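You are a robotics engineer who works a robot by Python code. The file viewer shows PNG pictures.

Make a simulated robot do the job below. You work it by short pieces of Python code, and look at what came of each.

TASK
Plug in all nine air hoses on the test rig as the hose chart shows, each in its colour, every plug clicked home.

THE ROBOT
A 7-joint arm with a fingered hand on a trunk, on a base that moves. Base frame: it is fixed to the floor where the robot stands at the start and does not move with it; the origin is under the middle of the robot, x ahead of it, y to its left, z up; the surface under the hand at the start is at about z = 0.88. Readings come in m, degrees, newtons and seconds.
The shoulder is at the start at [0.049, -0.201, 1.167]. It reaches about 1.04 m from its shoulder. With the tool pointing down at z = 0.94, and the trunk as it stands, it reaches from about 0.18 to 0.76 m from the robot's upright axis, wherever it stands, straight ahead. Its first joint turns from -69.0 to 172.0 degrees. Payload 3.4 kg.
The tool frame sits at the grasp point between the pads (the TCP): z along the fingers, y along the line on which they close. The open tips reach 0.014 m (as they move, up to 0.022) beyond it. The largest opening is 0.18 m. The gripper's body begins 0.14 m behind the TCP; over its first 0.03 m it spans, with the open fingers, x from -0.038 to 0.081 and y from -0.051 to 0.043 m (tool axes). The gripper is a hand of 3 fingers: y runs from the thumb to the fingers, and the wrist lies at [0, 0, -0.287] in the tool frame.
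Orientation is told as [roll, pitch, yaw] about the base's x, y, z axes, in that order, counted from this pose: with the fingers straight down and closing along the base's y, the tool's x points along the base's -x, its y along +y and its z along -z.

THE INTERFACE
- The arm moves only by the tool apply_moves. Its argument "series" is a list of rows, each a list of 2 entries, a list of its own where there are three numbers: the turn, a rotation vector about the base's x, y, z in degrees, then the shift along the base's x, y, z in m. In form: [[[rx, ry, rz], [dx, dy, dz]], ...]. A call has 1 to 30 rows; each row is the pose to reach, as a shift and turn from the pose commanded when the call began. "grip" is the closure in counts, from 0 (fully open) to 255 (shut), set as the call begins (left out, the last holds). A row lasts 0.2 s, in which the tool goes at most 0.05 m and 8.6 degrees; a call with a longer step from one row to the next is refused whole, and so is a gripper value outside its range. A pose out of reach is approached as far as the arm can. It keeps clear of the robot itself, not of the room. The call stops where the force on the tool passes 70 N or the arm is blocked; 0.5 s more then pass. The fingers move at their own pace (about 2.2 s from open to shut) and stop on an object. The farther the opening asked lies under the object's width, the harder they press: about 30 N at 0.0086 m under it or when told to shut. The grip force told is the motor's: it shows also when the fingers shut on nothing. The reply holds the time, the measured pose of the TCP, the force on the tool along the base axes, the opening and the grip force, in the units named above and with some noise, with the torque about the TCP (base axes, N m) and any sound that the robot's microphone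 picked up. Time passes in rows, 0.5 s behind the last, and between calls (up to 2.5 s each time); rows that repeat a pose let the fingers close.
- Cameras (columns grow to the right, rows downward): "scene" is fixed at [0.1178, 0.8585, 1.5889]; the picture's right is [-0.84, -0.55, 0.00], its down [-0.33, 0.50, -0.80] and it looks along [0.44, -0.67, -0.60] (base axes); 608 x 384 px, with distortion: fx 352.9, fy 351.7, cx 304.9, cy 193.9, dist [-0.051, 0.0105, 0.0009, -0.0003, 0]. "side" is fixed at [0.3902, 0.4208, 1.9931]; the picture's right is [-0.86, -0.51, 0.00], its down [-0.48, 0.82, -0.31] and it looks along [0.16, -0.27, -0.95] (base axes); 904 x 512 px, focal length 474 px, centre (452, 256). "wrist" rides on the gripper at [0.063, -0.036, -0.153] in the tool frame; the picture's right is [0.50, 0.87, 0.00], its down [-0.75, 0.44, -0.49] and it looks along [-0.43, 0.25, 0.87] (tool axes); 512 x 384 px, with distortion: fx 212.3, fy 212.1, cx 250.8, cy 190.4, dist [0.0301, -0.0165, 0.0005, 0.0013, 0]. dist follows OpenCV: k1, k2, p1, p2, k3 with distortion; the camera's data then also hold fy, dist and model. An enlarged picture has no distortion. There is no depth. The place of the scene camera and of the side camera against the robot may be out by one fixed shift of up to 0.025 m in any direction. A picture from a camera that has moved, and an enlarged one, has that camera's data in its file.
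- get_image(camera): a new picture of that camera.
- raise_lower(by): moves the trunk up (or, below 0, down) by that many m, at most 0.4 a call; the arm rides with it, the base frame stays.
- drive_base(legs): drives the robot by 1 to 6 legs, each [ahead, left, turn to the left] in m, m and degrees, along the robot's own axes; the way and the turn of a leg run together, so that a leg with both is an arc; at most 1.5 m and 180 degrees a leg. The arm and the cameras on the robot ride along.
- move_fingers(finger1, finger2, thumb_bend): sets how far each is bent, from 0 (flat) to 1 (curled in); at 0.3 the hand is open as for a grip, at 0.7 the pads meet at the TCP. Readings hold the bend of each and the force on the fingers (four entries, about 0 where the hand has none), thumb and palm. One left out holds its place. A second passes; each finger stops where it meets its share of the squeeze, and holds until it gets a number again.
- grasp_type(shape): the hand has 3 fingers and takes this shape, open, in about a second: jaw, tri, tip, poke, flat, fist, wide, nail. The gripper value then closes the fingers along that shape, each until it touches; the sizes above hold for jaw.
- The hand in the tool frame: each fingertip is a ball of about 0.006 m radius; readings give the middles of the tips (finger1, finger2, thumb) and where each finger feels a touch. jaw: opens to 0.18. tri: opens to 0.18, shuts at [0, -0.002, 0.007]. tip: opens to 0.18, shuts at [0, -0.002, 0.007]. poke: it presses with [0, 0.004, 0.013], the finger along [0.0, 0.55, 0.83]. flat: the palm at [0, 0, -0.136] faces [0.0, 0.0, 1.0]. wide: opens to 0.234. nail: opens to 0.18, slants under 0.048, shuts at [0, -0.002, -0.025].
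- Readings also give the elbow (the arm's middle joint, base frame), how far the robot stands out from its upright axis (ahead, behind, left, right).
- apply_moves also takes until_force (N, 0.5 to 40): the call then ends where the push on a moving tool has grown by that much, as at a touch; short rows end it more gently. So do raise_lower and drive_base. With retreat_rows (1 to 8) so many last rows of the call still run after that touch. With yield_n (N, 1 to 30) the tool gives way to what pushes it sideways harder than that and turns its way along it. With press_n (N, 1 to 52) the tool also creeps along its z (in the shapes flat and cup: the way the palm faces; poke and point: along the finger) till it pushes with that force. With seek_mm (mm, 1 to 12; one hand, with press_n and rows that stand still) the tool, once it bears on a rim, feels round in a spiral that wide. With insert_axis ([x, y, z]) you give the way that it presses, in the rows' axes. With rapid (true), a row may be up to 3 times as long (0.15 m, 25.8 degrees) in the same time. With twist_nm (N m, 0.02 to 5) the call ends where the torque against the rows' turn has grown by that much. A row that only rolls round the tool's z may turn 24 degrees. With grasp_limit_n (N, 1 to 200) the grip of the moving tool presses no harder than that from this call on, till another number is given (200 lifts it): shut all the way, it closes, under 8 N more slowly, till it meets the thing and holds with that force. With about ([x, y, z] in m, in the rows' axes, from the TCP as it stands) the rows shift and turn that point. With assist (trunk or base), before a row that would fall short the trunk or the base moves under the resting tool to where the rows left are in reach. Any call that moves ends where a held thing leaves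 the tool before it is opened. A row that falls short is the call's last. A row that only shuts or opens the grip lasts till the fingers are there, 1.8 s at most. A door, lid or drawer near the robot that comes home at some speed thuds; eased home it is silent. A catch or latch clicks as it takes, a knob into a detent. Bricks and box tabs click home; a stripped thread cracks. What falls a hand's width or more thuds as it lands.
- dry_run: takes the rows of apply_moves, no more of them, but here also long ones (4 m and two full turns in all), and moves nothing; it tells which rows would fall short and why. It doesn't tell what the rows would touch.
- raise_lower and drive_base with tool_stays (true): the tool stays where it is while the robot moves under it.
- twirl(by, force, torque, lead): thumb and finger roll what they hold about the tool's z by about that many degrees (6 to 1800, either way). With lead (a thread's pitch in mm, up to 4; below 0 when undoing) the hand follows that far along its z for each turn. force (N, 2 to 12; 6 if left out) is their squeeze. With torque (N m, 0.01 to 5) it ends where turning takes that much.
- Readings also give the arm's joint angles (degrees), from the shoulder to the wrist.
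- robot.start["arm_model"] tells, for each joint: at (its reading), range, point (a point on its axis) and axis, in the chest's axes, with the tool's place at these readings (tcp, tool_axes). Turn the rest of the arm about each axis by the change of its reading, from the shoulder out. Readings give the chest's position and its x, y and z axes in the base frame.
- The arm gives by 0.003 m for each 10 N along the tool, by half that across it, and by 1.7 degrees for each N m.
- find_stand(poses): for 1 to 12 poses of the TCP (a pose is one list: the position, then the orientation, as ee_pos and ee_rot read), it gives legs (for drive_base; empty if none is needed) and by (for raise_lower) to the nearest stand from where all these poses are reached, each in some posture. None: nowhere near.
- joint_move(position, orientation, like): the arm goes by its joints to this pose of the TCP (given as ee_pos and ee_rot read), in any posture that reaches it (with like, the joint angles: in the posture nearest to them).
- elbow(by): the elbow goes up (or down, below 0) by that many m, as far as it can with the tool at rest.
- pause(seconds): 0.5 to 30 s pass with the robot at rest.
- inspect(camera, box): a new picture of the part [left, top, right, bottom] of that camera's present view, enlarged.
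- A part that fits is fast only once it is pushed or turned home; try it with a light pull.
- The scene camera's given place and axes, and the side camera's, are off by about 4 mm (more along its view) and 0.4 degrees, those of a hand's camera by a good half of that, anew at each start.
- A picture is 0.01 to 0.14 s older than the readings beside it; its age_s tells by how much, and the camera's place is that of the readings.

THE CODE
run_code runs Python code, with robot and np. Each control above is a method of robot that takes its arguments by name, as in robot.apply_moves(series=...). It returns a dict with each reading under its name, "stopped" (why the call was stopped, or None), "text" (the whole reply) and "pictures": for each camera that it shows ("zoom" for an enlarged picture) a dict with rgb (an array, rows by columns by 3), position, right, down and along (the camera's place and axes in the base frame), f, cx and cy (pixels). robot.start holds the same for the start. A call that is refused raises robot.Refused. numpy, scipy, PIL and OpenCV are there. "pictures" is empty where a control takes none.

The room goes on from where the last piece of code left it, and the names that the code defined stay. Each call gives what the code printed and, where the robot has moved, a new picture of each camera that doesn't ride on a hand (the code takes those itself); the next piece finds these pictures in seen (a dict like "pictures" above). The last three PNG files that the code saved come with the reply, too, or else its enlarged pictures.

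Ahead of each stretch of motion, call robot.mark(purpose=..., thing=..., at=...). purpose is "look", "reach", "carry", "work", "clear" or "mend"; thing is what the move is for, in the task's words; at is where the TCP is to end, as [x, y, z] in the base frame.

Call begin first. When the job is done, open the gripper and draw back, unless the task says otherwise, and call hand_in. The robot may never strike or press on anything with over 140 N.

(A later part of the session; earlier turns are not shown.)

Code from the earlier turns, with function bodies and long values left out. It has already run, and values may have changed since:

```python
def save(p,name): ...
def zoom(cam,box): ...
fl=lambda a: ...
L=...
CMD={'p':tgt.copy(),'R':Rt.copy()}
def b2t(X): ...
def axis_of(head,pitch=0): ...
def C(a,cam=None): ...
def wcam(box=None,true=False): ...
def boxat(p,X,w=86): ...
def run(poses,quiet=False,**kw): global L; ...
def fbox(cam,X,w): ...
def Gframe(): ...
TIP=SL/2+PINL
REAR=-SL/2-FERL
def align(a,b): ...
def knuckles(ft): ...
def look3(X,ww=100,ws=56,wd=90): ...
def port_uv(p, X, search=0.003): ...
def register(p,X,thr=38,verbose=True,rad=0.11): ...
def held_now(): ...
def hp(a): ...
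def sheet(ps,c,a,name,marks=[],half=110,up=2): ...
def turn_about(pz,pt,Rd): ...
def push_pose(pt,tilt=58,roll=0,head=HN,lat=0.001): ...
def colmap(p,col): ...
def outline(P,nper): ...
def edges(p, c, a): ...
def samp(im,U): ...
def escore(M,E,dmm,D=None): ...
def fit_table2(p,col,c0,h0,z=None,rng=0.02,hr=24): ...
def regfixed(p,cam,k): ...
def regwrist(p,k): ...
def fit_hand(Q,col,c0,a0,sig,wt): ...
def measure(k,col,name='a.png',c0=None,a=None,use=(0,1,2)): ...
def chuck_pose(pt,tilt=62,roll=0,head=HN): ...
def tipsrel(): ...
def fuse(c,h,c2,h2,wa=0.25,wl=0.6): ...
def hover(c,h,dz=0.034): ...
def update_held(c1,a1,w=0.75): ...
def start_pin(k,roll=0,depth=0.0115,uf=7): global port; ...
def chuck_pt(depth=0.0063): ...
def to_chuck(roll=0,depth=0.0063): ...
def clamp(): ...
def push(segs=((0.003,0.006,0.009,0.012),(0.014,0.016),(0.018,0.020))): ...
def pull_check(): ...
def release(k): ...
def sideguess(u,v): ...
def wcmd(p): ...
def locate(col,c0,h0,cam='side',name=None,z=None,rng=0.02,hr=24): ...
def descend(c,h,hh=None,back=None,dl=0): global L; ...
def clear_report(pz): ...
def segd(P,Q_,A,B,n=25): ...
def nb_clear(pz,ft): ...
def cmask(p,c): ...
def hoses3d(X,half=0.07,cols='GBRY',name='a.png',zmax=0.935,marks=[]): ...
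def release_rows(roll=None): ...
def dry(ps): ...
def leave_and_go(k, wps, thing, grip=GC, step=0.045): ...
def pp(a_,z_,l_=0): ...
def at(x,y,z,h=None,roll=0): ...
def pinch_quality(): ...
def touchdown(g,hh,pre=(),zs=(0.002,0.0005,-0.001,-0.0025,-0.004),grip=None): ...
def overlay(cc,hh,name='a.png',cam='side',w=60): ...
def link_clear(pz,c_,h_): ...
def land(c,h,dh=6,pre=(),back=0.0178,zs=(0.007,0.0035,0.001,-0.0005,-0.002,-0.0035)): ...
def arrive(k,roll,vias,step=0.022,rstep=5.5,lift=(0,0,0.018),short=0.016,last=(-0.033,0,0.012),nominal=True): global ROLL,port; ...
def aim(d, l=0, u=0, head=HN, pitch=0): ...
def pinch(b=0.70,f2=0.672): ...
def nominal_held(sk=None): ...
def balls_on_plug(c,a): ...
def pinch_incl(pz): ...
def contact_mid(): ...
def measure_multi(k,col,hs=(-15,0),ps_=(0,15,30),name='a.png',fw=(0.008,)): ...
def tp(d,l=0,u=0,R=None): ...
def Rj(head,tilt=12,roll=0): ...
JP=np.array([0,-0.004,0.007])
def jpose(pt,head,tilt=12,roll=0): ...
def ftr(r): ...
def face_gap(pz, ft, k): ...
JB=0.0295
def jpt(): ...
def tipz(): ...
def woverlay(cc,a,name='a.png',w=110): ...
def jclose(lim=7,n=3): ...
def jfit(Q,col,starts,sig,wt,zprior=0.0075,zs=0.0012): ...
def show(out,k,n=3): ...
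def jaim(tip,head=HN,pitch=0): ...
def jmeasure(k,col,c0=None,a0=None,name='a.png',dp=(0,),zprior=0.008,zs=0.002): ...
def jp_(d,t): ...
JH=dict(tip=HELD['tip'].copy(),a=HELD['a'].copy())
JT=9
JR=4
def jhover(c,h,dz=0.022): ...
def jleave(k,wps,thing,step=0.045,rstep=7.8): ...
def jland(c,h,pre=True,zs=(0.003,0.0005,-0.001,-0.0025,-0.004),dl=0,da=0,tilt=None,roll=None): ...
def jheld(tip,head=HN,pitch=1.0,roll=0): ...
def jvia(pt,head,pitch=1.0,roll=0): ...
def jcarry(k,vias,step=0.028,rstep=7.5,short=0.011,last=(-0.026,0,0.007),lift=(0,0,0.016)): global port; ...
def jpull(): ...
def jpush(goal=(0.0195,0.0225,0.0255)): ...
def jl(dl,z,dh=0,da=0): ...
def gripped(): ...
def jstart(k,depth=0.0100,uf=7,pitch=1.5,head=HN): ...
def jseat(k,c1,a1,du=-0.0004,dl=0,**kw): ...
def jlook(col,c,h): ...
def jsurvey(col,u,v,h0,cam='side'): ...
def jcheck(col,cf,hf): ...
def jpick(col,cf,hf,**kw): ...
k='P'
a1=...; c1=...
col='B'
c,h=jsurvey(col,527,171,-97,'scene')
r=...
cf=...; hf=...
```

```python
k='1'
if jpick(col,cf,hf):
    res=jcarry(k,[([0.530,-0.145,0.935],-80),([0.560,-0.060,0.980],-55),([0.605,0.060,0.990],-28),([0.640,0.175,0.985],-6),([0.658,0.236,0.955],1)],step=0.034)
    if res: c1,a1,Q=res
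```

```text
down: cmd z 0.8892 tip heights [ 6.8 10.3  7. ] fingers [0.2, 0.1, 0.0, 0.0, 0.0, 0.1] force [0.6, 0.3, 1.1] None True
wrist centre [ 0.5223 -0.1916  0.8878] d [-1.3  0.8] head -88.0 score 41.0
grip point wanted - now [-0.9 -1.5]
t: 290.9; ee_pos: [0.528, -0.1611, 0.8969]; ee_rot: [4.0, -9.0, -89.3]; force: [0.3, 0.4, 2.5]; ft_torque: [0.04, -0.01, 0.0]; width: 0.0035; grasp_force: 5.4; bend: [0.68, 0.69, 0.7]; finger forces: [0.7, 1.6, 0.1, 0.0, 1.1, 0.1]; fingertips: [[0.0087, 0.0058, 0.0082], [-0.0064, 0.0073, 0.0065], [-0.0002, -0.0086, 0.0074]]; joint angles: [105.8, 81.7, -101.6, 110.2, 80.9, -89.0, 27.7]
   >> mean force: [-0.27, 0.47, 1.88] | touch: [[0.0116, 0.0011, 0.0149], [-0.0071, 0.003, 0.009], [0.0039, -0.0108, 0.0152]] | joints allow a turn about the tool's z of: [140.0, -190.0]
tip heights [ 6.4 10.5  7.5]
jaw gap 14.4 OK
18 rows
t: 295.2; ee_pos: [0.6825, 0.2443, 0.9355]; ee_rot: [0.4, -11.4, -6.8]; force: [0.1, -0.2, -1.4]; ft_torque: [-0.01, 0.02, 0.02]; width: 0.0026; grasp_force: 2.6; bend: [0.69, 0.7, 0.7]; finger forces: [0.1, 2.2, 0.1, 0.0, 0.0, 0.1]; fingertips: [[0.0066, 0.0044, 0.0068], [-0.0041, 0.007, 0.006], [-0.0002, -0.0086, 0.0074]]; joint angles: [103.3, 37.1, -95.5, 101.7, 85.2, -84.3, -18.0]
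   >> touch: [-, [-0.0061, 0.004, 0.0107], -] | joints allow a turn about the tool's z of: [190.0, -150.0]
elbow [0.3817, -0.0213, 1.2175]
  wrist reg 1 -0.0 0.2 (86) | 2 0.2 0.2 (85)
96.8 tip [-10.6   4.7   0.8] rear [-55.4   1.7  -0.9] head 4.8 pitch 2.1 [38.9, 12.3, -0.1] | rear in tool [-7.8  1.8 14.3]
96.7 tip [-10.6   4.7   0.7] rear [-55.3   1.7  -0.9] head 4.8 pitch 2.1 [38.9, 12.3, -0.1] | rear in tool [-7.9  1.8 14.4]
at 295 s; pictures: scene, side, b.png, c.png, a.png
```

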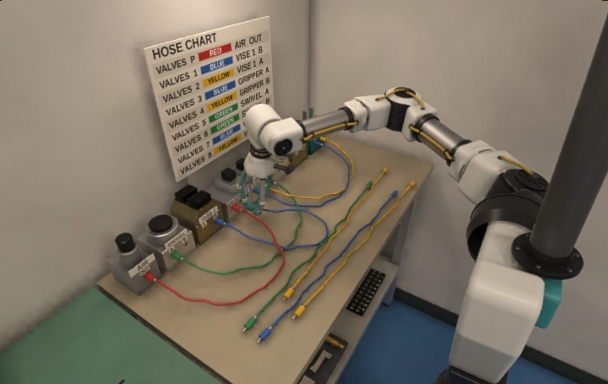

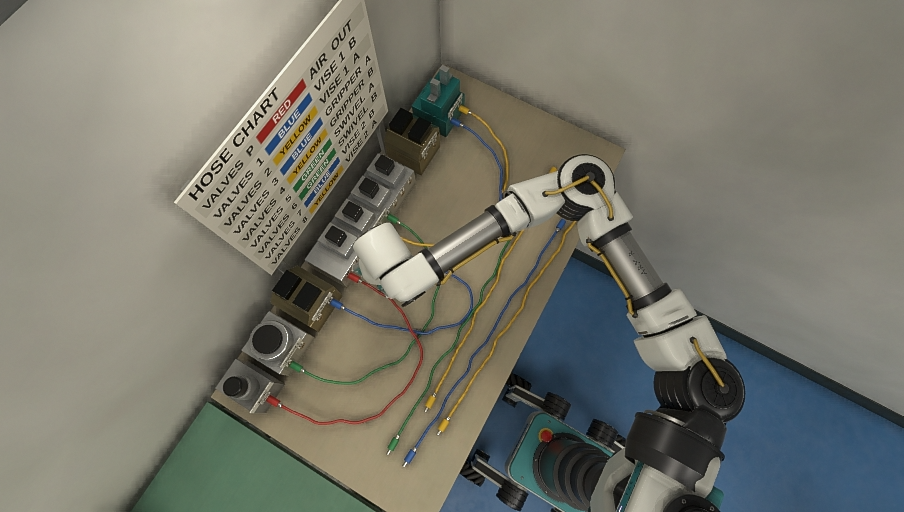

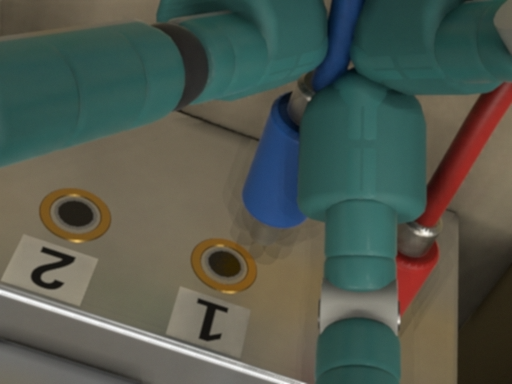

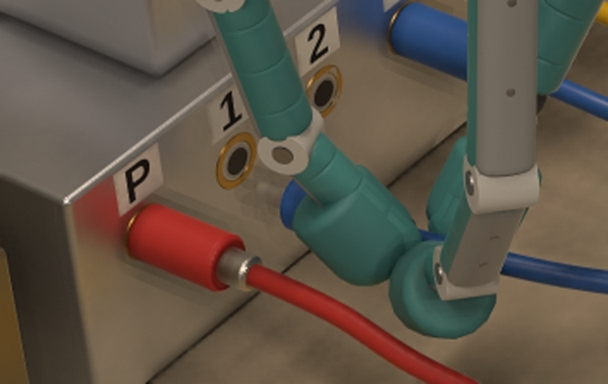

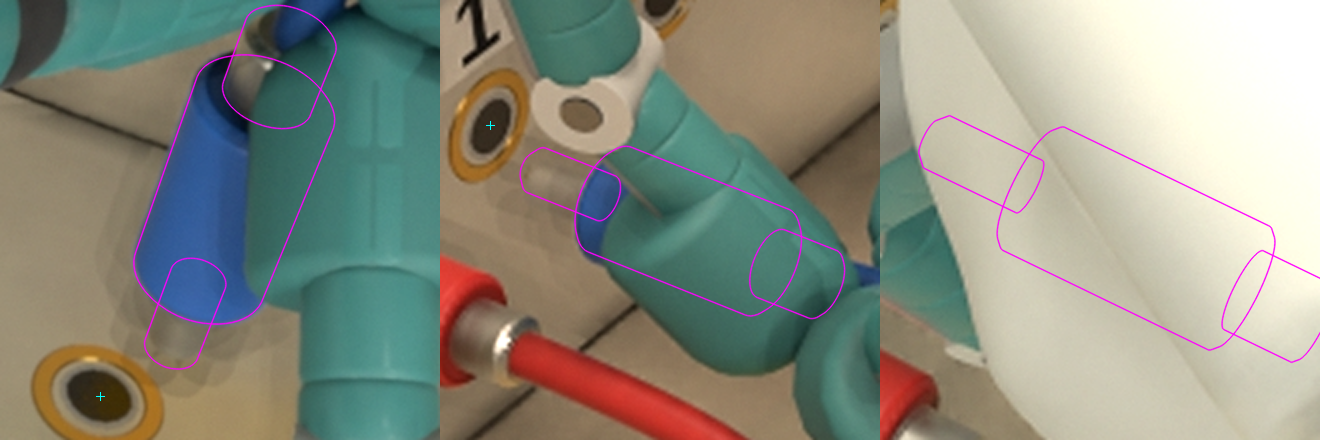

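```python
ok=jseat(k,c1,a1,du=-0.0003,dl=0.0003)
```

```text
len 44.9 head 4.8 pitch 2.1 | in hand: tip [ 48.2 -15.9  34.5] skew -23.1 nose 38.1
t: 297.0; ee_pos: [0.7014, 0.2456, 0.9366]; ee_rot: [0.1, -10.8, -10.7]; force: [-5.2, -0.1, -0.2]; ft_torque: [-0.02, 0.03, 0.0]; width: 0.0021; grasp_force: 6.9; bend: [0.7, 0.71, 0.7]; finger forces: [0.0, 3.2, 0.0, 0.0, 0.0, 0.0]; fingertips: [[0.0064, 0.005, 0.0065], [-0.002, 0.0063, 0.0057], [-0.0002, -0.0086, 0.0074]]; joint angles: [102.9, 34.4, -95.2, 96.1, 85.7, -85.3, -17.1]
   >> touch: [-, [-0.0041, 0.0042, 0.01], -] | joints allow a turn about the tool's z of: [190.0, -150.0]
tips [[-50.5, 8.6, 4.1], [-42.3, 8.2, 6.4], [-46.7, -6.1, 4.4]] lag [-1.1  2.6 -0.1]
commanded depth 10.0
t: 298.4; ee_pos: [0.7092, 0.2423, 0.9339]; ee_rot: [0.8, -13.3, -10.9]; force: [-9.5, -1.1, -0.2]; ft_torque: [-0.01, 0.1, -0.02]; width: 0.0028; grasp_force: 29.8; bend: [0.7, 0.72, 0.69]; finger forces: [0.0, 0.0, 0.0, 0.0, 0.0, 0.0]; fingertips: [[0.0059, 0.0036, 0.0053], [0.0033, 0.0039, 0.0037], [-0.0004, -0.0082, 0.0083]]; joint angles: [102.3, 35.2, -95.5, 97.4, 82.8, -83.5, -16.1]
   >> joints allow a turn about the tool's z of: [190.0, -150.0] | heard: snap
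tips [[-42.5, 3.7, 2.5], [-40.3, 3.6, 4.6], [-38.2, -9.2, 0.8]] lag [-2.4 -0.8 -2.5]
snap True
pull 4.7 N after 11.5 mm []
holds True
at 299 s; pictures: scene, side, a.png, b.png, c.png
```

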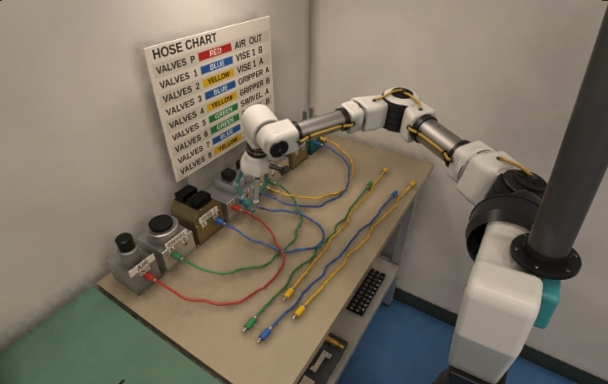

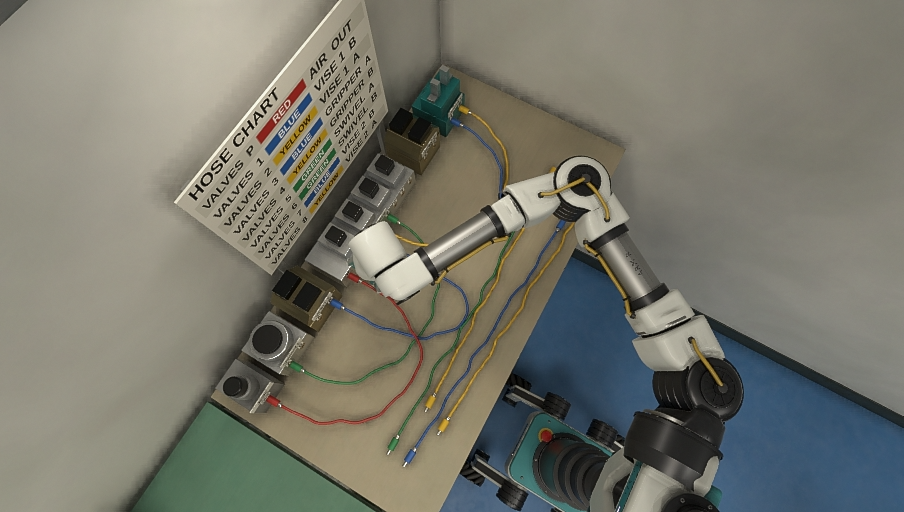

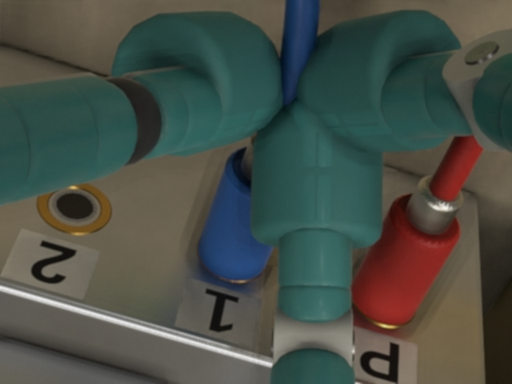

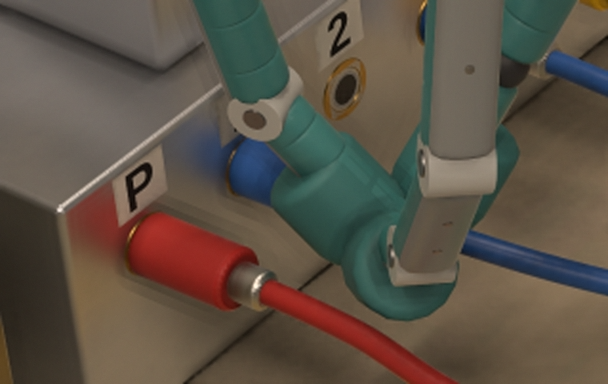

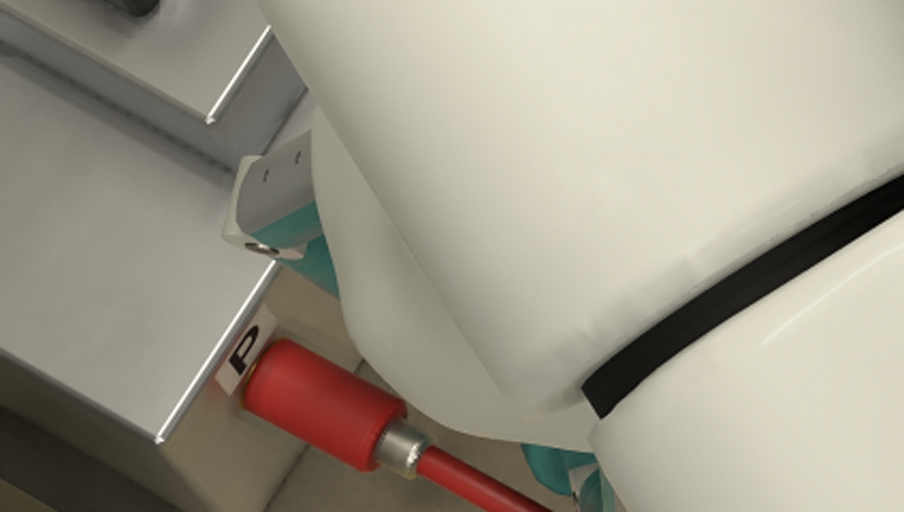

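```python
col='G'
c,h=jsurvey(col,393,445,91)
r=jleave('1',[jpose([0.63,0.295,0.985],18,JT,JR),jpose([0.485,0.475,0.955],82,JT,JR),jhover(c,h)],'green hose plug')
if r: cf,hf=jlook(col,c,h); print((np.array(L['ee_pos'])-CMD['p'])*1000)
```

```text
side centre [0.465  0.5372 0.8878] d [ 0.6 -2.1] head 90.9 score 62.0
released [0.2, 0.4, 0.0] [0.0, 0.0, 0.0, 0.0, 0.1, 0.0] None
t: 304.7; ee_pos: [0.4617, 0.5047, 0.9153]; ee_rot: [4.1, -8.9, 90.2]; force: [0.2, 1.1, 0.7]; ft_torque: [0.01, 0.01, 0.0]; width: 0.0173; grasp_force: 0.0; bend: [0.66, 0.66, 0.66]; finger forces: [0.0, 0.0, 0.0, 0.0, 0.0, 0.1]; fingertips: [[0.0131, 0.0076, 0.0075], [-0.0129, 0.0079, 0.0068], [0.0002, -0.0151, 0.0068]]; joint angles: [98.3, 17.5, -88.5, 115.7, 96.4, -81.7, -82.1]
   >> joints allow a turn about the tool's z of: [290.0, -90.0]
elbow [0.4322, 0.099, 1.1944]
wrist centre [0.4657 0.5374 0.8878] d [0.7 0.2] head 90.4 score 42.8
[-0.3046  1.1624 -1.6307]
at 305 s; pictures: scene, side, c.png, b.png, a.png
```

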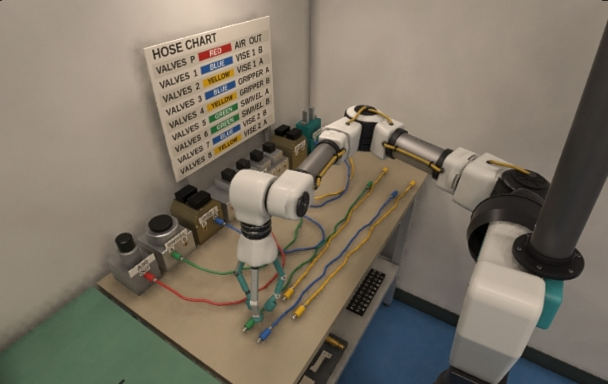

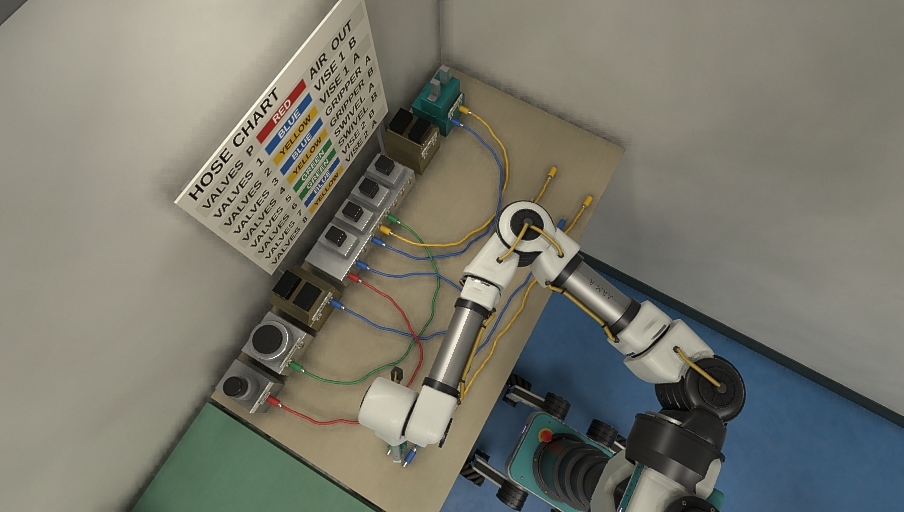

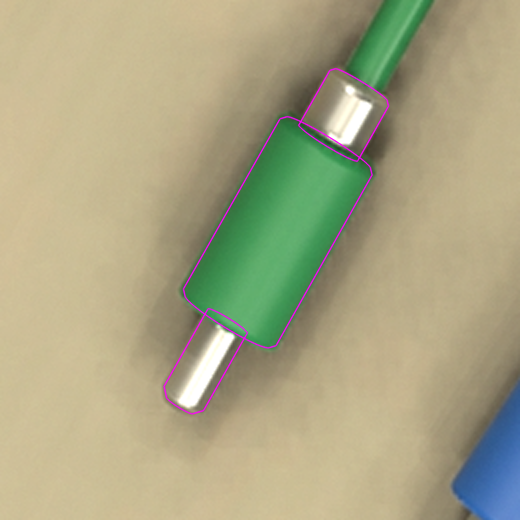

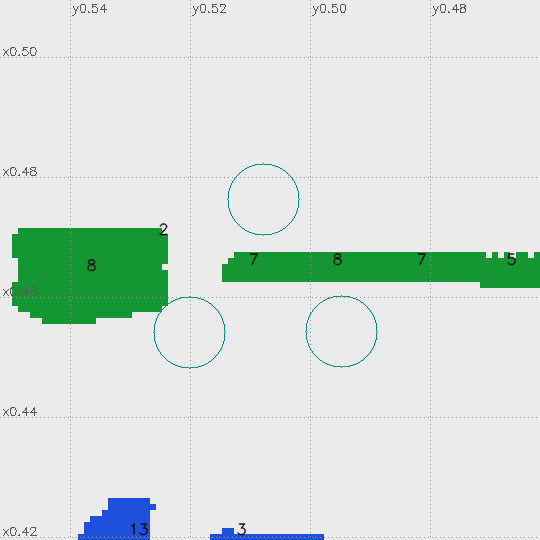

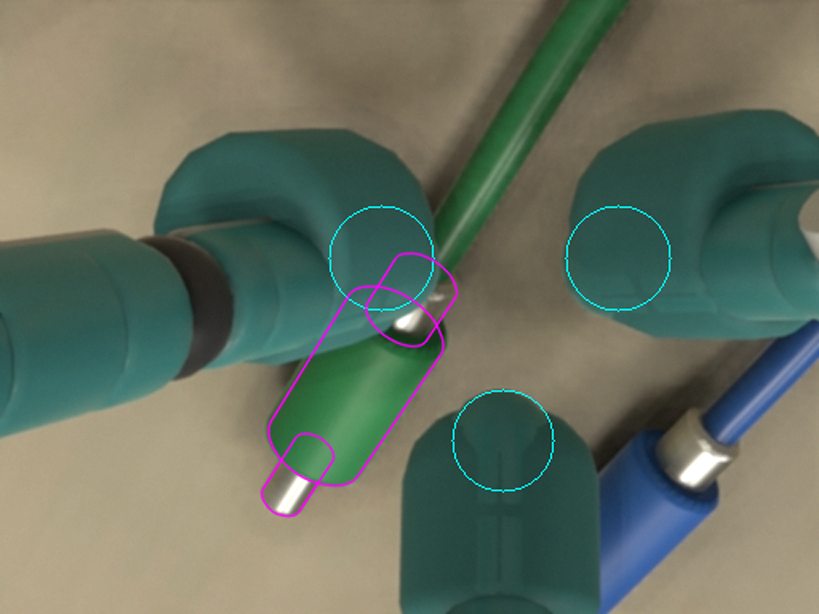

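```python
k='SWB'
if jpick(col,cf,hf):
    res=jcarry(k,[([0.475,0.506,0.940],90),([0.525,0.498,0.980],62),([0.595,0.480,0.977],28),([0.645,0.467,0.950],7)],step=0.032)
    if res: c1,a1,Q=res
```

```text
down: cmd z 0.8888 tip heights [ 5.8 10.3  6.7] fingers [0.3, 0.1, 0.0, 0.1, 0.1, 0.0] force [0.2, -0.1, 0.6] [[0.015, 0.0045, 0.0155], None, None] True
wrist centre [0.4655 0.537  0.8878] d [ 0.  -0.4] head 90.7 score 46.8
grip point wanted - now [-0.4 -0.1]
t: 308.3; ee_pos: [0.4635, 0.5074, 0.8966]; ee_rot: [3.9, -9.0, 90.1]; force: [0.4, 0.0, 2.1]; ft_torque: [-0.01, 0.01, 0.01]; width: 0.0029; grasp_force: 3.0; bend: [0.68, 0.7, 0.7]; finger forces: [1.0, 1.6, 0.0, 0.1, 0.0, 0.0]; fingertips: [[0.0083, 0.0067, 0.007], [-0.0037, 0.0059, 0.0056], [-0.0001, -0.0092, 0.0082]]; joint angles: [96.6, 17.1, -89.8, 115.2, 94.1, -80.7, -82.3]
   >> mean force: [0.35, -0.28, 0.76] | touch: [[0.0103, 0.0021, 0.0153], [-0.0081, 0.0025, 0.0073], -] | joints allow a turn about the tool's z of: [290.0, -90.0]
tip heights [ 7.4 10.6  6.4]
jaw gap 15.9 OK
17 rows
t: 312.4; ee_pos: [0.6787, 0.4662, 0.936]; ee_rot: [0.3, -11.7, -6.7]; force: [-0.2, -0.6, -0.7]; ft_torque: [-0.03, 0.0, 0.01]; width: 0.001; grasp_force: 2.9; bend: [0.68, 0.7, 0.7]; finger forces: [0.1, 1.7, 0.0, 0.0, 0.0, 0.1]; fingertips: [[0.0077, 0.0053, 0.0086], [-0.0027, 0.0066, 0.006], [-0.0001, -0.0092, 0.0082]]; joint angles: [102.4, 9.6, -94.7, 86.1, 85.7, -85.4, -6.2]
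   >> touch: [-, [-0.0079, 0.0049, 0.0117], -] | joints allow a turn about the tool's z of: [180.0, -160.0]
elbow [0.439, 0.1491, 1.2219]
  wrist reg SWB 0.7 -0.7 (86)
88.8 tip [-10.5   4.   -0.8] rear [-55.3   1.4  -0.8] head 4.2 pitch 0.1 [40.2, 5.6, 0.0] | rear in tool [-8.   1.6 14.3]
88.8 tip [-10.5   4.   -0.7] rear [-55.3   1.4  -0.8] head 4.2 pitch 0.1 [40.2, 5.6, 0.0] | rear in tool [-8.   1.5 14.3]
at 312 s; pictures: scene, side, b.png, c.png, a.png
```

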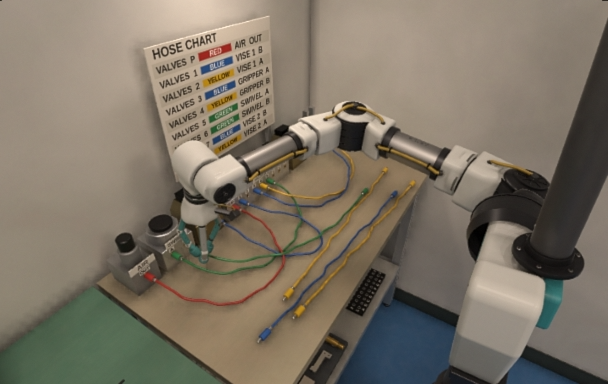

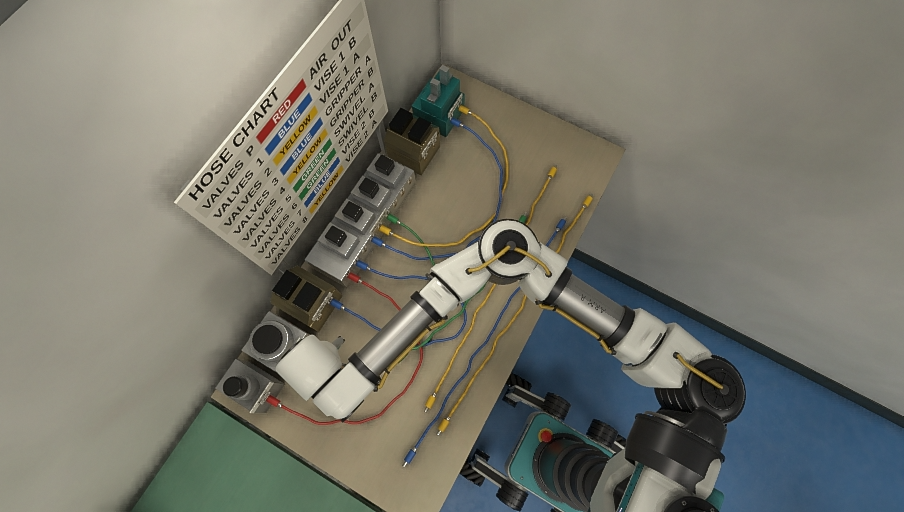

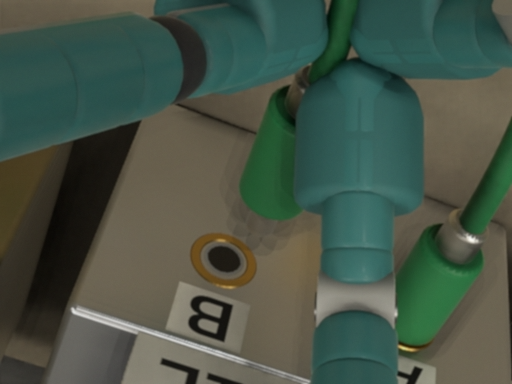

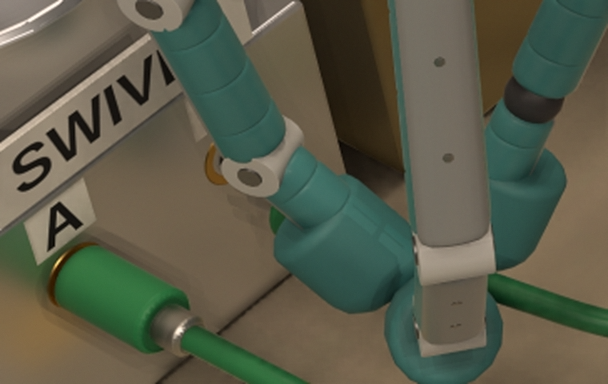

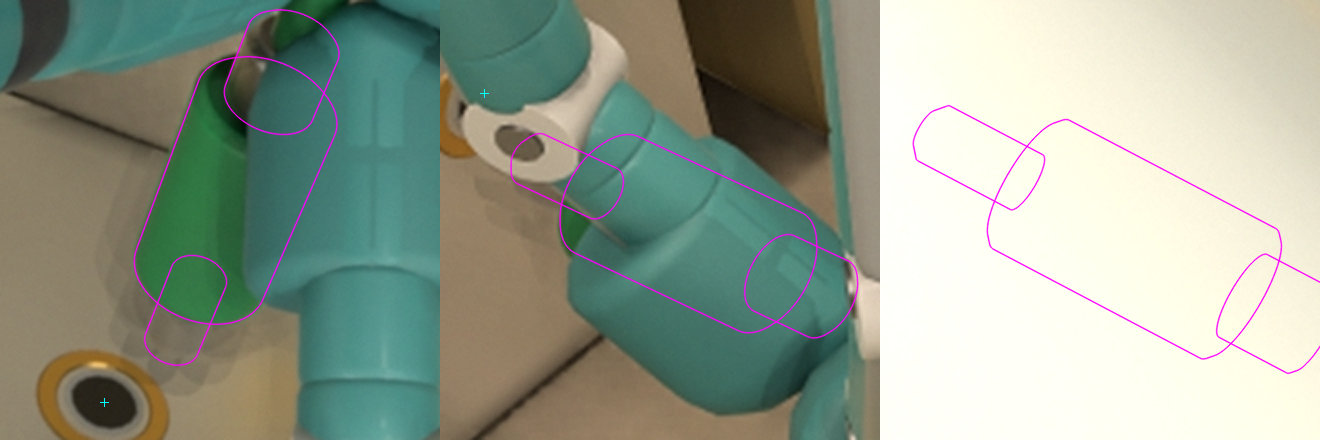

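```python
ok=jseat(k,c1,a1,du=-0.0003,dl=0.0003)
```

```text
len 44.9 head 4.2 pitch 0.1 | in hand: tip [ 49.1 -16.5  33.2] skew -22.9 nose 36.0
t: 314.2; ee_pos: [0.6962, 0.4651, 0.9362]; ee_rot: [0.7, -12.6, -10.0]; force: [-3.8, -0.2, 0.6]; ft_torque: [-0.02, 0.01, 0.02]; width: 0.0016; grasp_force: 7.4; bend: [0.69, 0.71, 0.7]; finger forces: [0.1, 1.6, 0.0, 0.0, 0.0, 0.1]; fingertips: [[0.0083, 0.0041, 0.0085], [-0.0019, 0.0055, 0.0067], [-0.0001, -0.0092, 0.0082]]; joint angles: [101.9, 8.1, -94.9, 82.3, 84.6, -85.2, -5.2]
   >> touch: [-, [-0.0062, 0.0055, 0.0113], -] | joints allow a turn about the tool's z of: [180.0, -160.0]
tips [[-53.2, 6.7, 1.1], [-43.5, 6.3, 5.1], [-47.7, -7.9, 3.1]] lag [-1.9  1.2 -0.1]
commanded depth 10.0
t: 315.6; ee_pos: [0.7034, 0.4641, 0.9346]; ee_rot: [1.3, -15.4, -10.5]; force: [-9.8, -2.8, 0.3]; ft_torque: [-0.03, 0.09, -0.04]; width: 0.002; grasp_force: 30.4; bend: [0.69, 0.73, 0.69]; finger forces: [0.0, 0.0, 0.1, 0.0, 0.0, 0.0]; fingertips: [[0.0082, 0.0048, 0.0068], [0.0061, 0.003, 0.0034], [0.0002, -0.007, 0.0075]]; joint angles: [103.1, 8.7, -96.9, 84.1, 82.8, -83.0, -3.1]
   >> joints allow a turn about the tool's z of: [180.0, -160.0] | heard: snap
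tips [[-45.7, 6.4, 0.9], [-44.9, 4.3, 4.7], [-40.2, -6.8, 2.1]] lag [-3.7  0.1 -1.4]
snap True
pull 5.7 N after 11.7 mm []
holds True
at 317 s; pictures: scene, side, a.png, b.png, c.png
```

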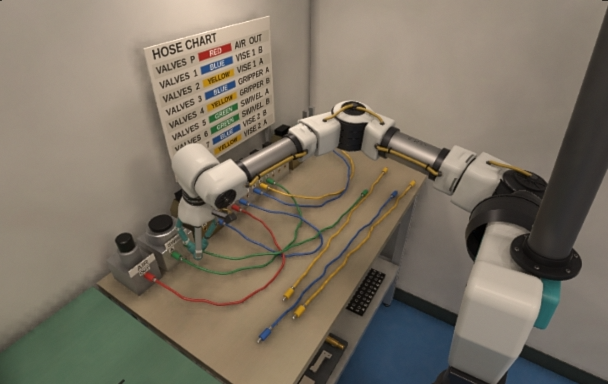

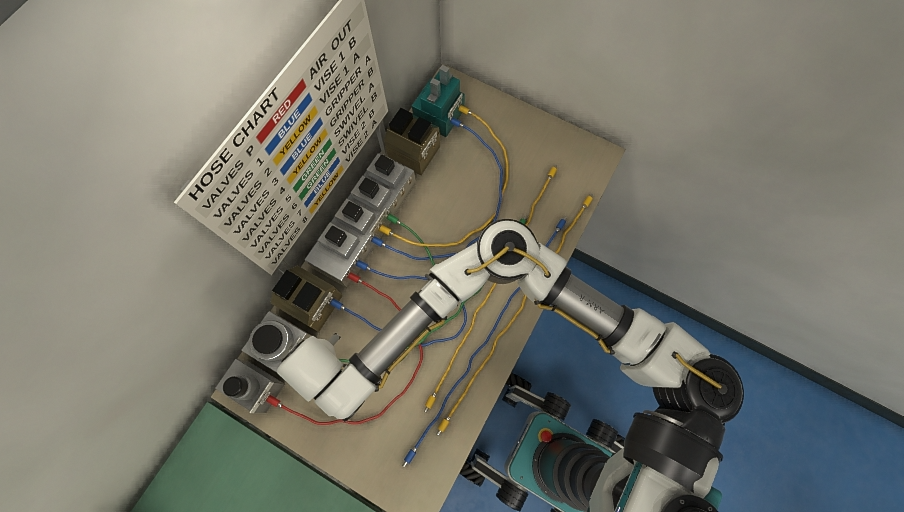

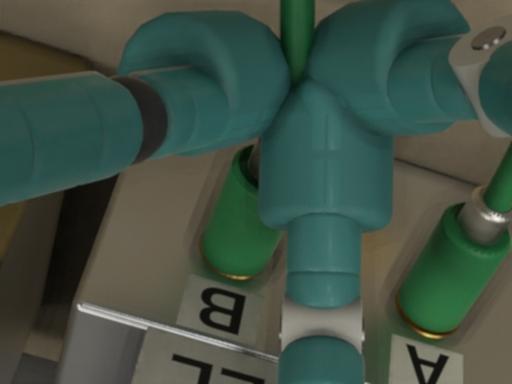

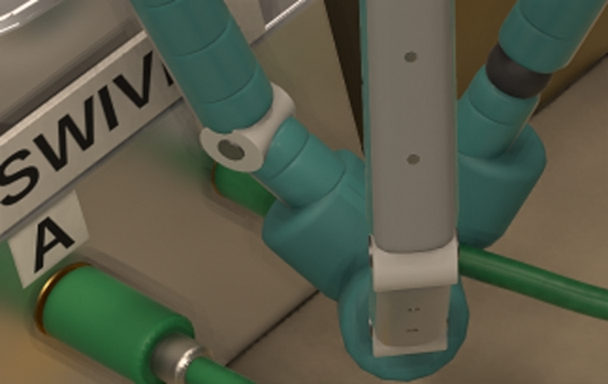

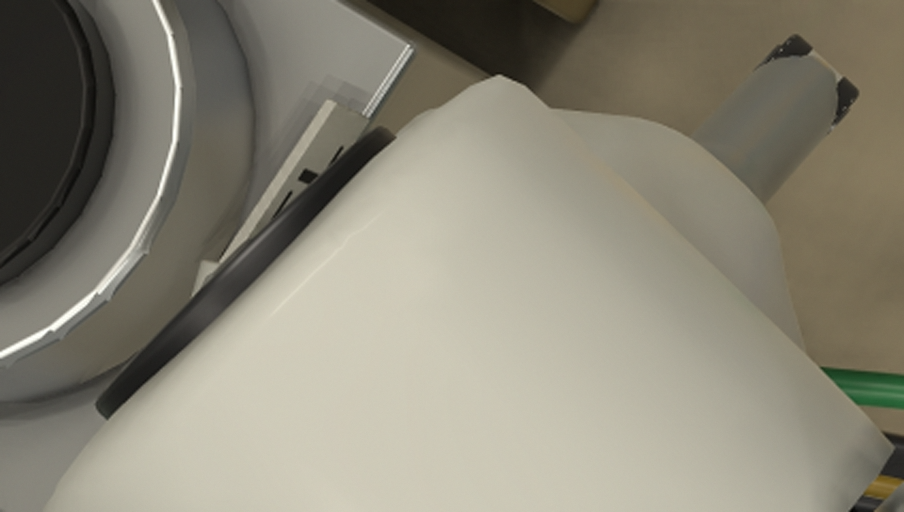

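```python
col='G'
c,h=jsurvey(col,523,219,-95,cam='scene')
print(c,h)
from PIL import Image
im=robot.get_image(camera='side')['pictures']['side']['rgb']; Image.fromarray(im).save('a.png')
```

```text
scene centre [ 0.4669 -0.0512  0.8878] d [-1.8 14.9] head -91.1 score 55.7
[ 0.4669 -0.0512  0.8878] -91.09772941673123
at 317 s; pictures: c.png, b.png, a.png
```

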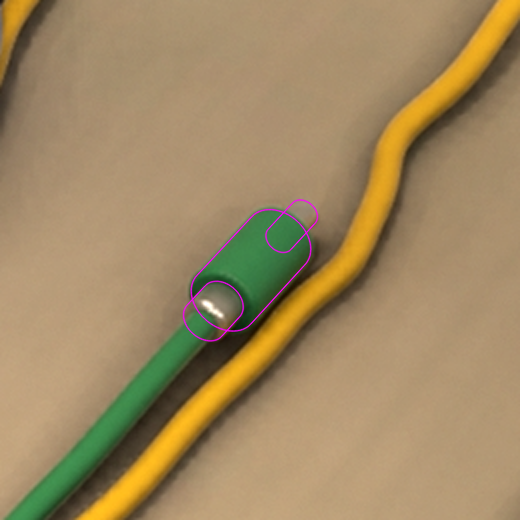

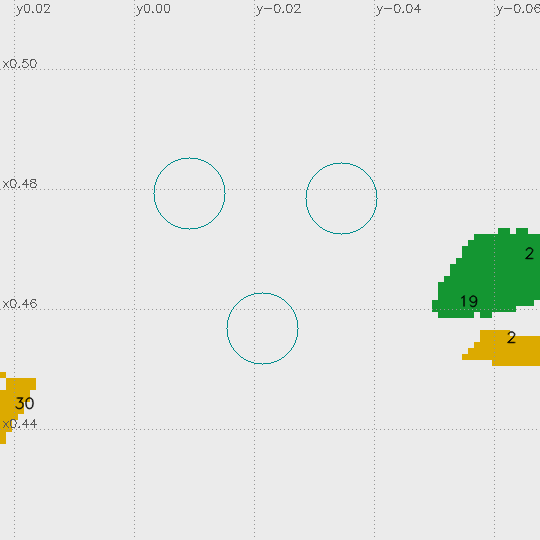

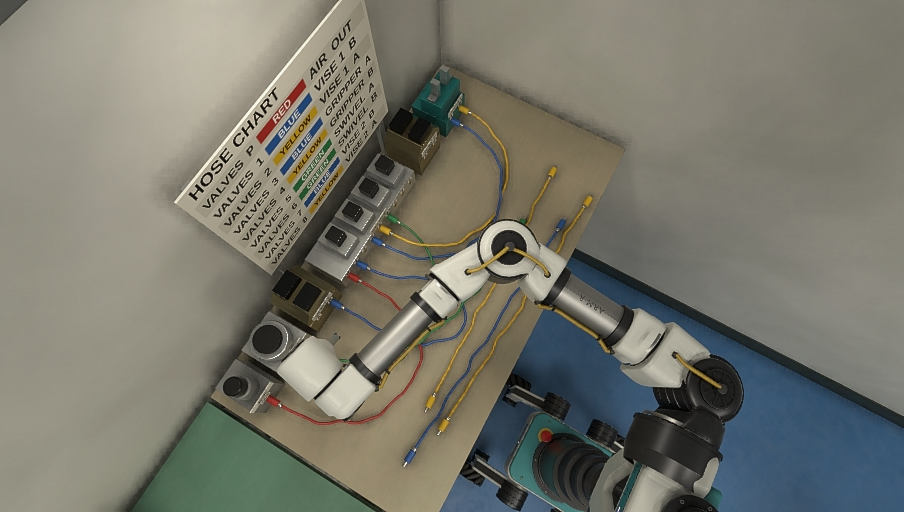

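```python
r=jleave('SWB',[jpose([0.64,0.40,0.985],-12,JT,0),jpose([0.53,0.12,0.975],-62,JT,JR),jhover(c,h)],'green hose plug')
if r is not None:
    cf,hf=jlook(col,c,h); print(cf,hf, L['fingertips'])
    g=cf-axis_of(hf)*JB; pz=jpose(g,hf,JT,JR)
    hoses3d(g,half=0.045,name='b.png',zmax=0.92,marks=list(pz[0]+np.array(L['fingertips'])@pz[1].T))
    Image.fromarray(robot.get_image(camera='wrist')['pictures']['wrist']['rgb']).save('c.png')
```

```text
released [-0.7, -0.1, 0.0] [0.0, 0.0, 0.0, 0.0, 0.0, 0.1] None
t: 321.7; ee_pos: [0.4721, -0.0177, 0.9165]; ee_rot: [4.0, -9.1, -91.7]; force: [-0.9, -0.9, -0.5]; ft_torque: [-0.03, -0.01, -0.01]; width: 0.0175; grasp_force: 0.2; bend: [0.66, 0.66, 0.66]; finger forces: [0.0, 0.0, 0.0, 0.1, 0.2, 0.0]; fingertips: [[0.0137, 0.0068, 0.007], [-0.0126, 0.0078, 0.0076], [-0.0004, -0.0149, 0.0076]]; joint angles: [105.0, 79.3, -97.6, 132.5, 84.0, -95.7, 54.2]
   >> joints allow a turn about the tool's z of: [110.0, -220.0]
elbow [0.1585, -0.1912, 1.1883]
wrist centre [ 0.4669 -0.0523  0.8878] d [ 0. -1.] head -91.7 score 43.6
[ 0.4669 -0.052   0.8878] -91.38384497925782 [[0.0137, 0.0068, 0.007], [-0.0126, 0.0078, 0.0076], [-0.0004, -0.0149, 0.0076]]
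at 322 s; pictures: scene, side, a.png, b.png, c.png
```

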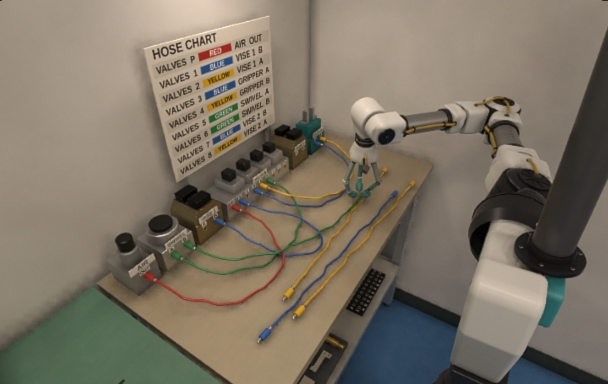

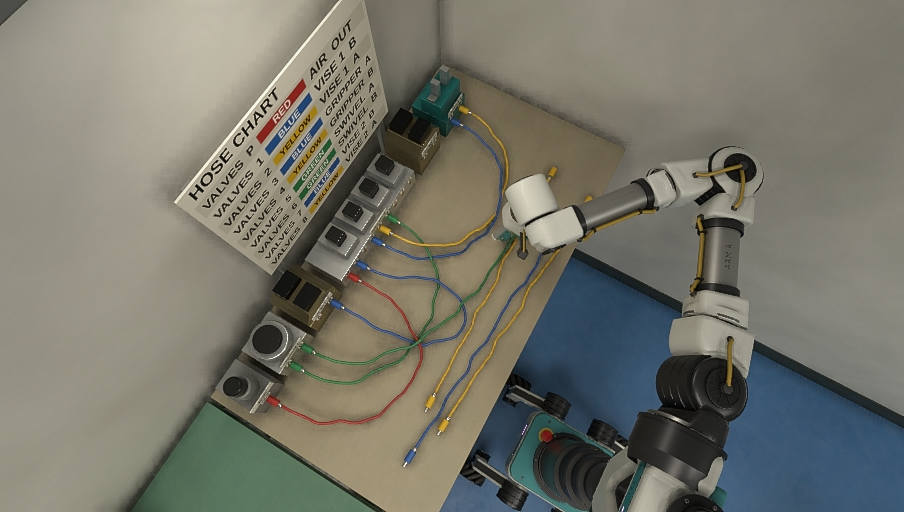

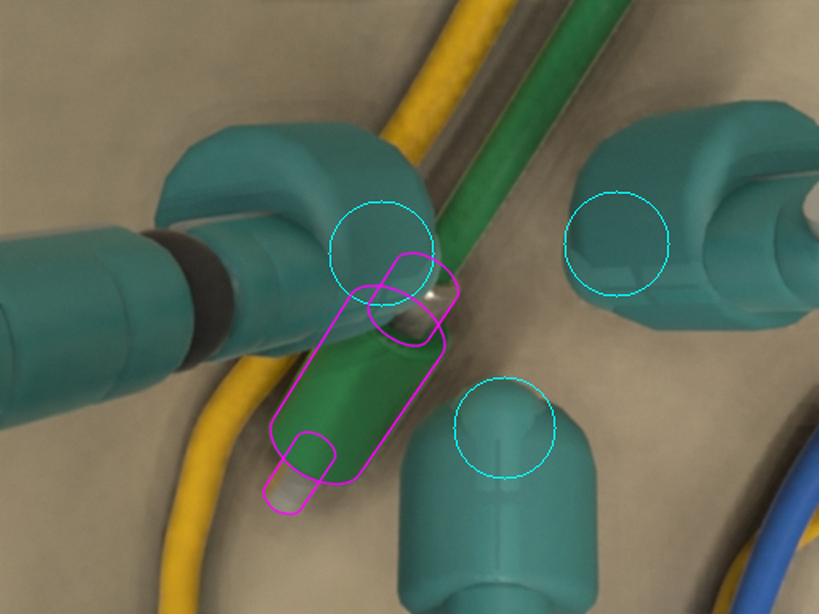

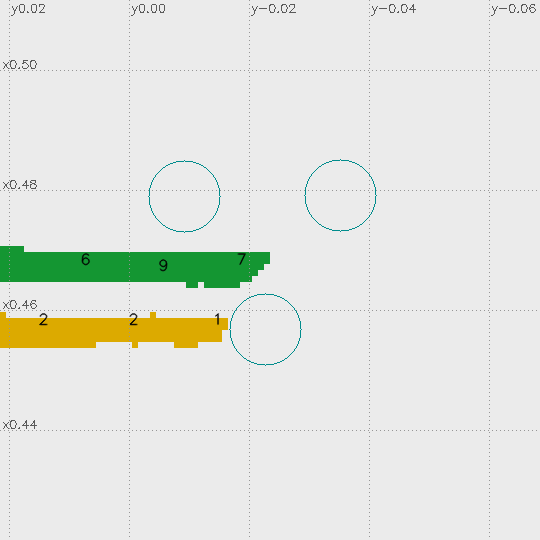

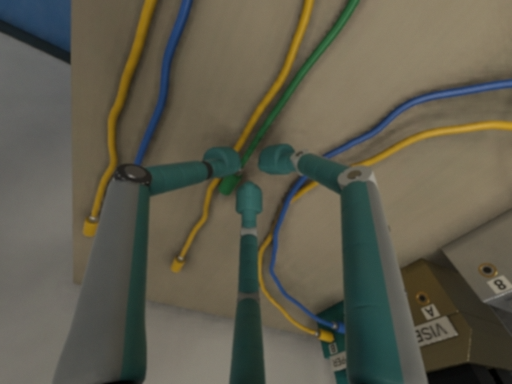

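```python
g=cf-axis_of(hf)*JB; g[2]=0.8890; lf=axis_of(hf+90)
robot.mark(purpose='reach',thing='green hose plug',at=fl(jpose(g+lf*0.011,hf,JT,JR)[0]))
seq=[(0,0.014),(0.0005,0.008),(0.003,0.0058),(0.0065,0.0048),(0.010,0.0028),(0.0135,0.001),(0.0115,-0.0002)]
r=run([jpose(g+lf*a+[0,0,z],hf,JT,JR) for a,z in seq],until_force=3.0)
print('cmd z %.4f'%jpt()[2],tipz(),L.get('touch'))
c3,h3,pw=locate(col,cf+lf*0.008,hf,'wrist',rng=0.009,hr=24); woverlay(c3,axis_of(h3),'a.png')
e=((c3-axis_of(h3)*JB)-jpt())@np.array([axis_of(hf),axis_of(hf+90)]).T*1000; print('grip point wanted - now',np.round(e,1),h3-hf)
save(zoom('scene',fbox('scene',c3,70)),'b.png')
```

```text
t: 323.8; ee_pos: [0.4829, -0.0213, 0.8962]; ee_rot: [4.0, -9.2, -91.7]; force: [0.2, 0.6, 3.2]; ft_torque: [0.02, -0.01, -0.01]; width: 0.0175; grasp_force: 0.0; bend: [0.66, 0.66, 0.66]; finger forces: [1.3, 0.1, 0.1, 0.0, 0.0, 0.1]; fingertips: [[0.0124, 0.0075, 0.0074], [-0.0126, 0.0078, 0.0076], [-0.0004, -0.0149, 0.0076]]; joint angles: [102.3, 78.3, -98.5, 130.2, 81.3, -93.2, 53.4]
   >> touch: [[0.0151, 0.0031, 0.0136], -, -] | joints allow a turn about the tool's z of: [120.0, -220.0]
cmd z 0.8888 [5.9 9.8 6.3] [[0.0151, 0.0031, 0.0136], None, None]
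wrist centre [ 0.4753 -0.0544  0.8878] d [ 0.3 -2.2] head -89.8 score 37.2
grip point wanted - now [ 2.2 -3.9] 1.6058020583735413
at 324 s; pictures: scene, side, a.png, b.png
```

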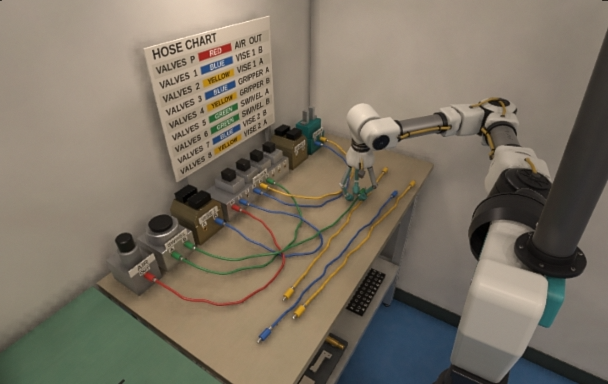

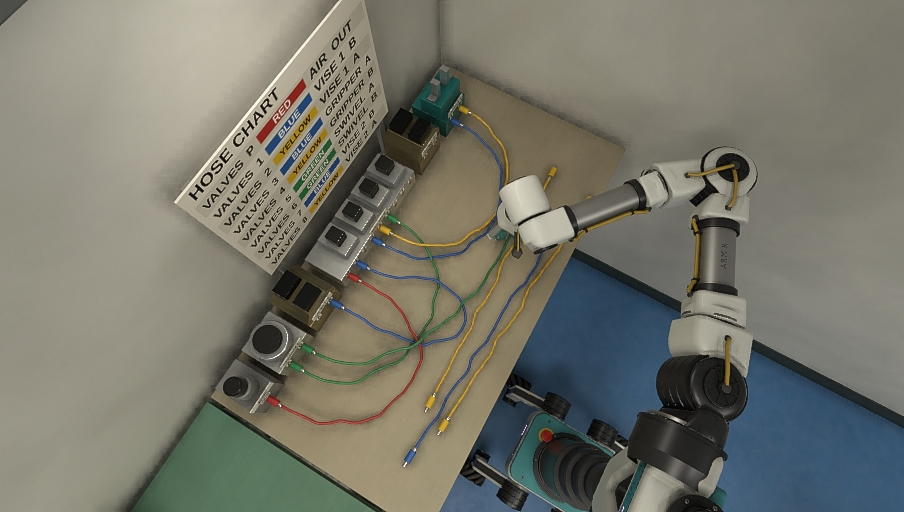

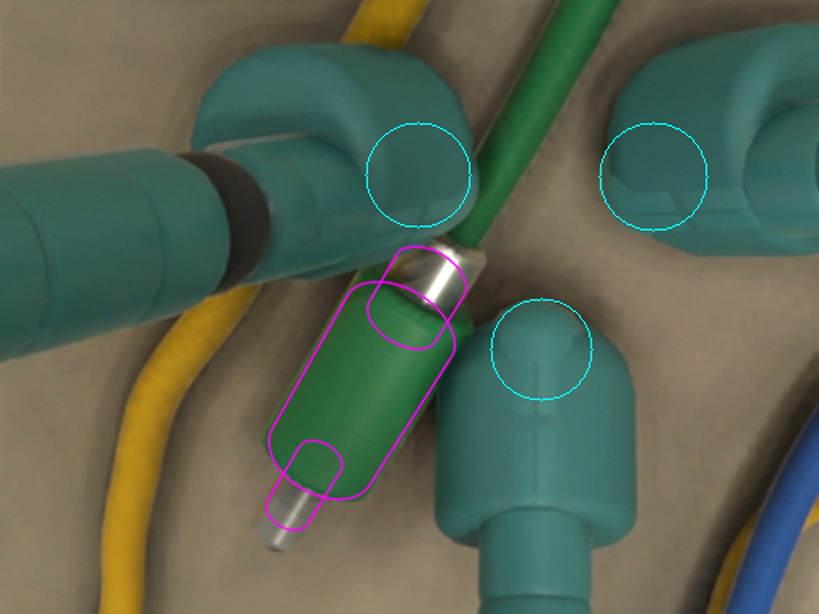

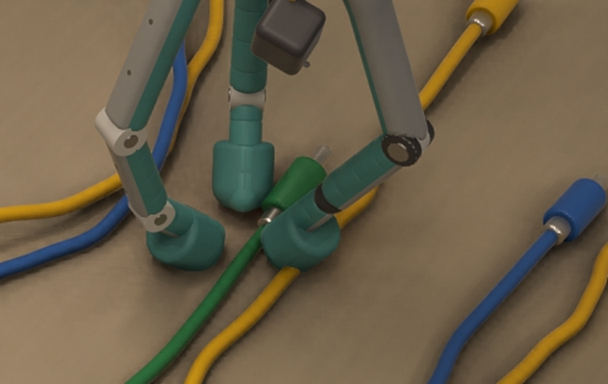

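```python
print(JH, JP, TIP, REAR)
pw=wcmd(wcam(boxat(wcmd(wcam()),c3,110))); ps_=C(zoom('scene',fbox('scene',c3,50)),'scene')
save(pw,'a.png'); save(ps_,'b.png')
```

```text
{'tip': array([-0.0514,  0.0062,  0.0222]), 'a': array([-0.9744,  0.1355,  0.1791])} [ 0.    -0.004  0.007] 0.0242 -0.020700000000000003
at 324 s; pictures: a.png, b.png
```

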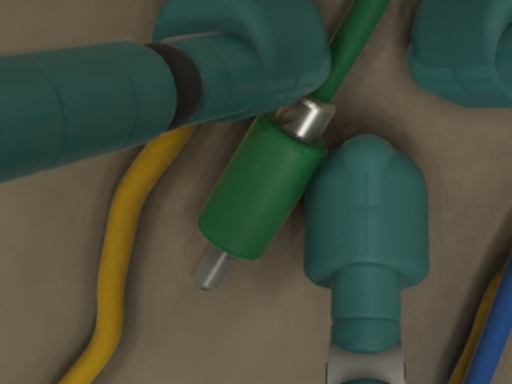

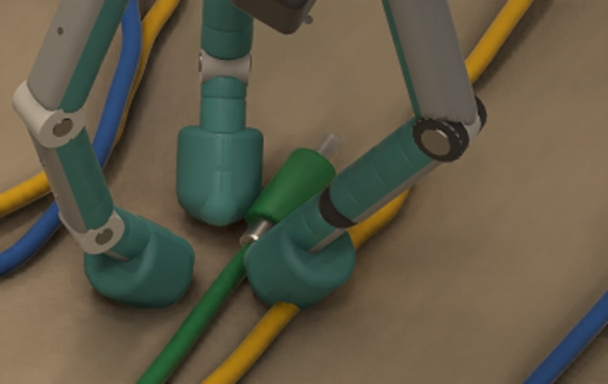

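```python
Q=[pw,ps_]
out=jfit(Q,col,[(c3+[0,0,dz],axis_of(h3+dh,dp)) for dz,dh,dp in ((0,0,0),(0.003,-4,0),(0.004,0,10),(0.002,0,-8))],[0.7,1.2],[2,1.5],None)
for f_,cc,aa,sc in out: print(round(-f_,1),cc,hp(aa),sc,'rear in tool',np.round(b2t(cc+aa*REAR)*1000,1))
_,cc,aa,_=out[0]; sheet(Q,cc,aa,'a.png',half=150)
```

```text
155.2 [ 0.4744 -0.0499  0.8908] (np.float64(-95.57140001230347), np.float64(20.671157259980387)) [48.1, 11.8] rear in tool [-7.  -7.1 13.3]
155.0 [ 0.4744 -0.0499  0.8907] (np.float64(-95.61552390614804), np.float64(20.70126461684916)) [48.0, 11.8] rear in tool [-7.  -7.1 13.4]
154.8 [ 0.4744 -0.05    0.8907] (np.float64(-95.56938605331582), np.float64(20.716717778290608)) [48.3, 11.7] rear in tool [-7.1 -7.1 13.4]
154.3 [ 0.4744 -0.0501  0.8906] (np.float64(-95.61720856889809), np.float64(20.922997008241826)) [48.1, 11.5] rear in tool [-7.2 -7.  13.6]
at 324 s; pictures: a.png
```

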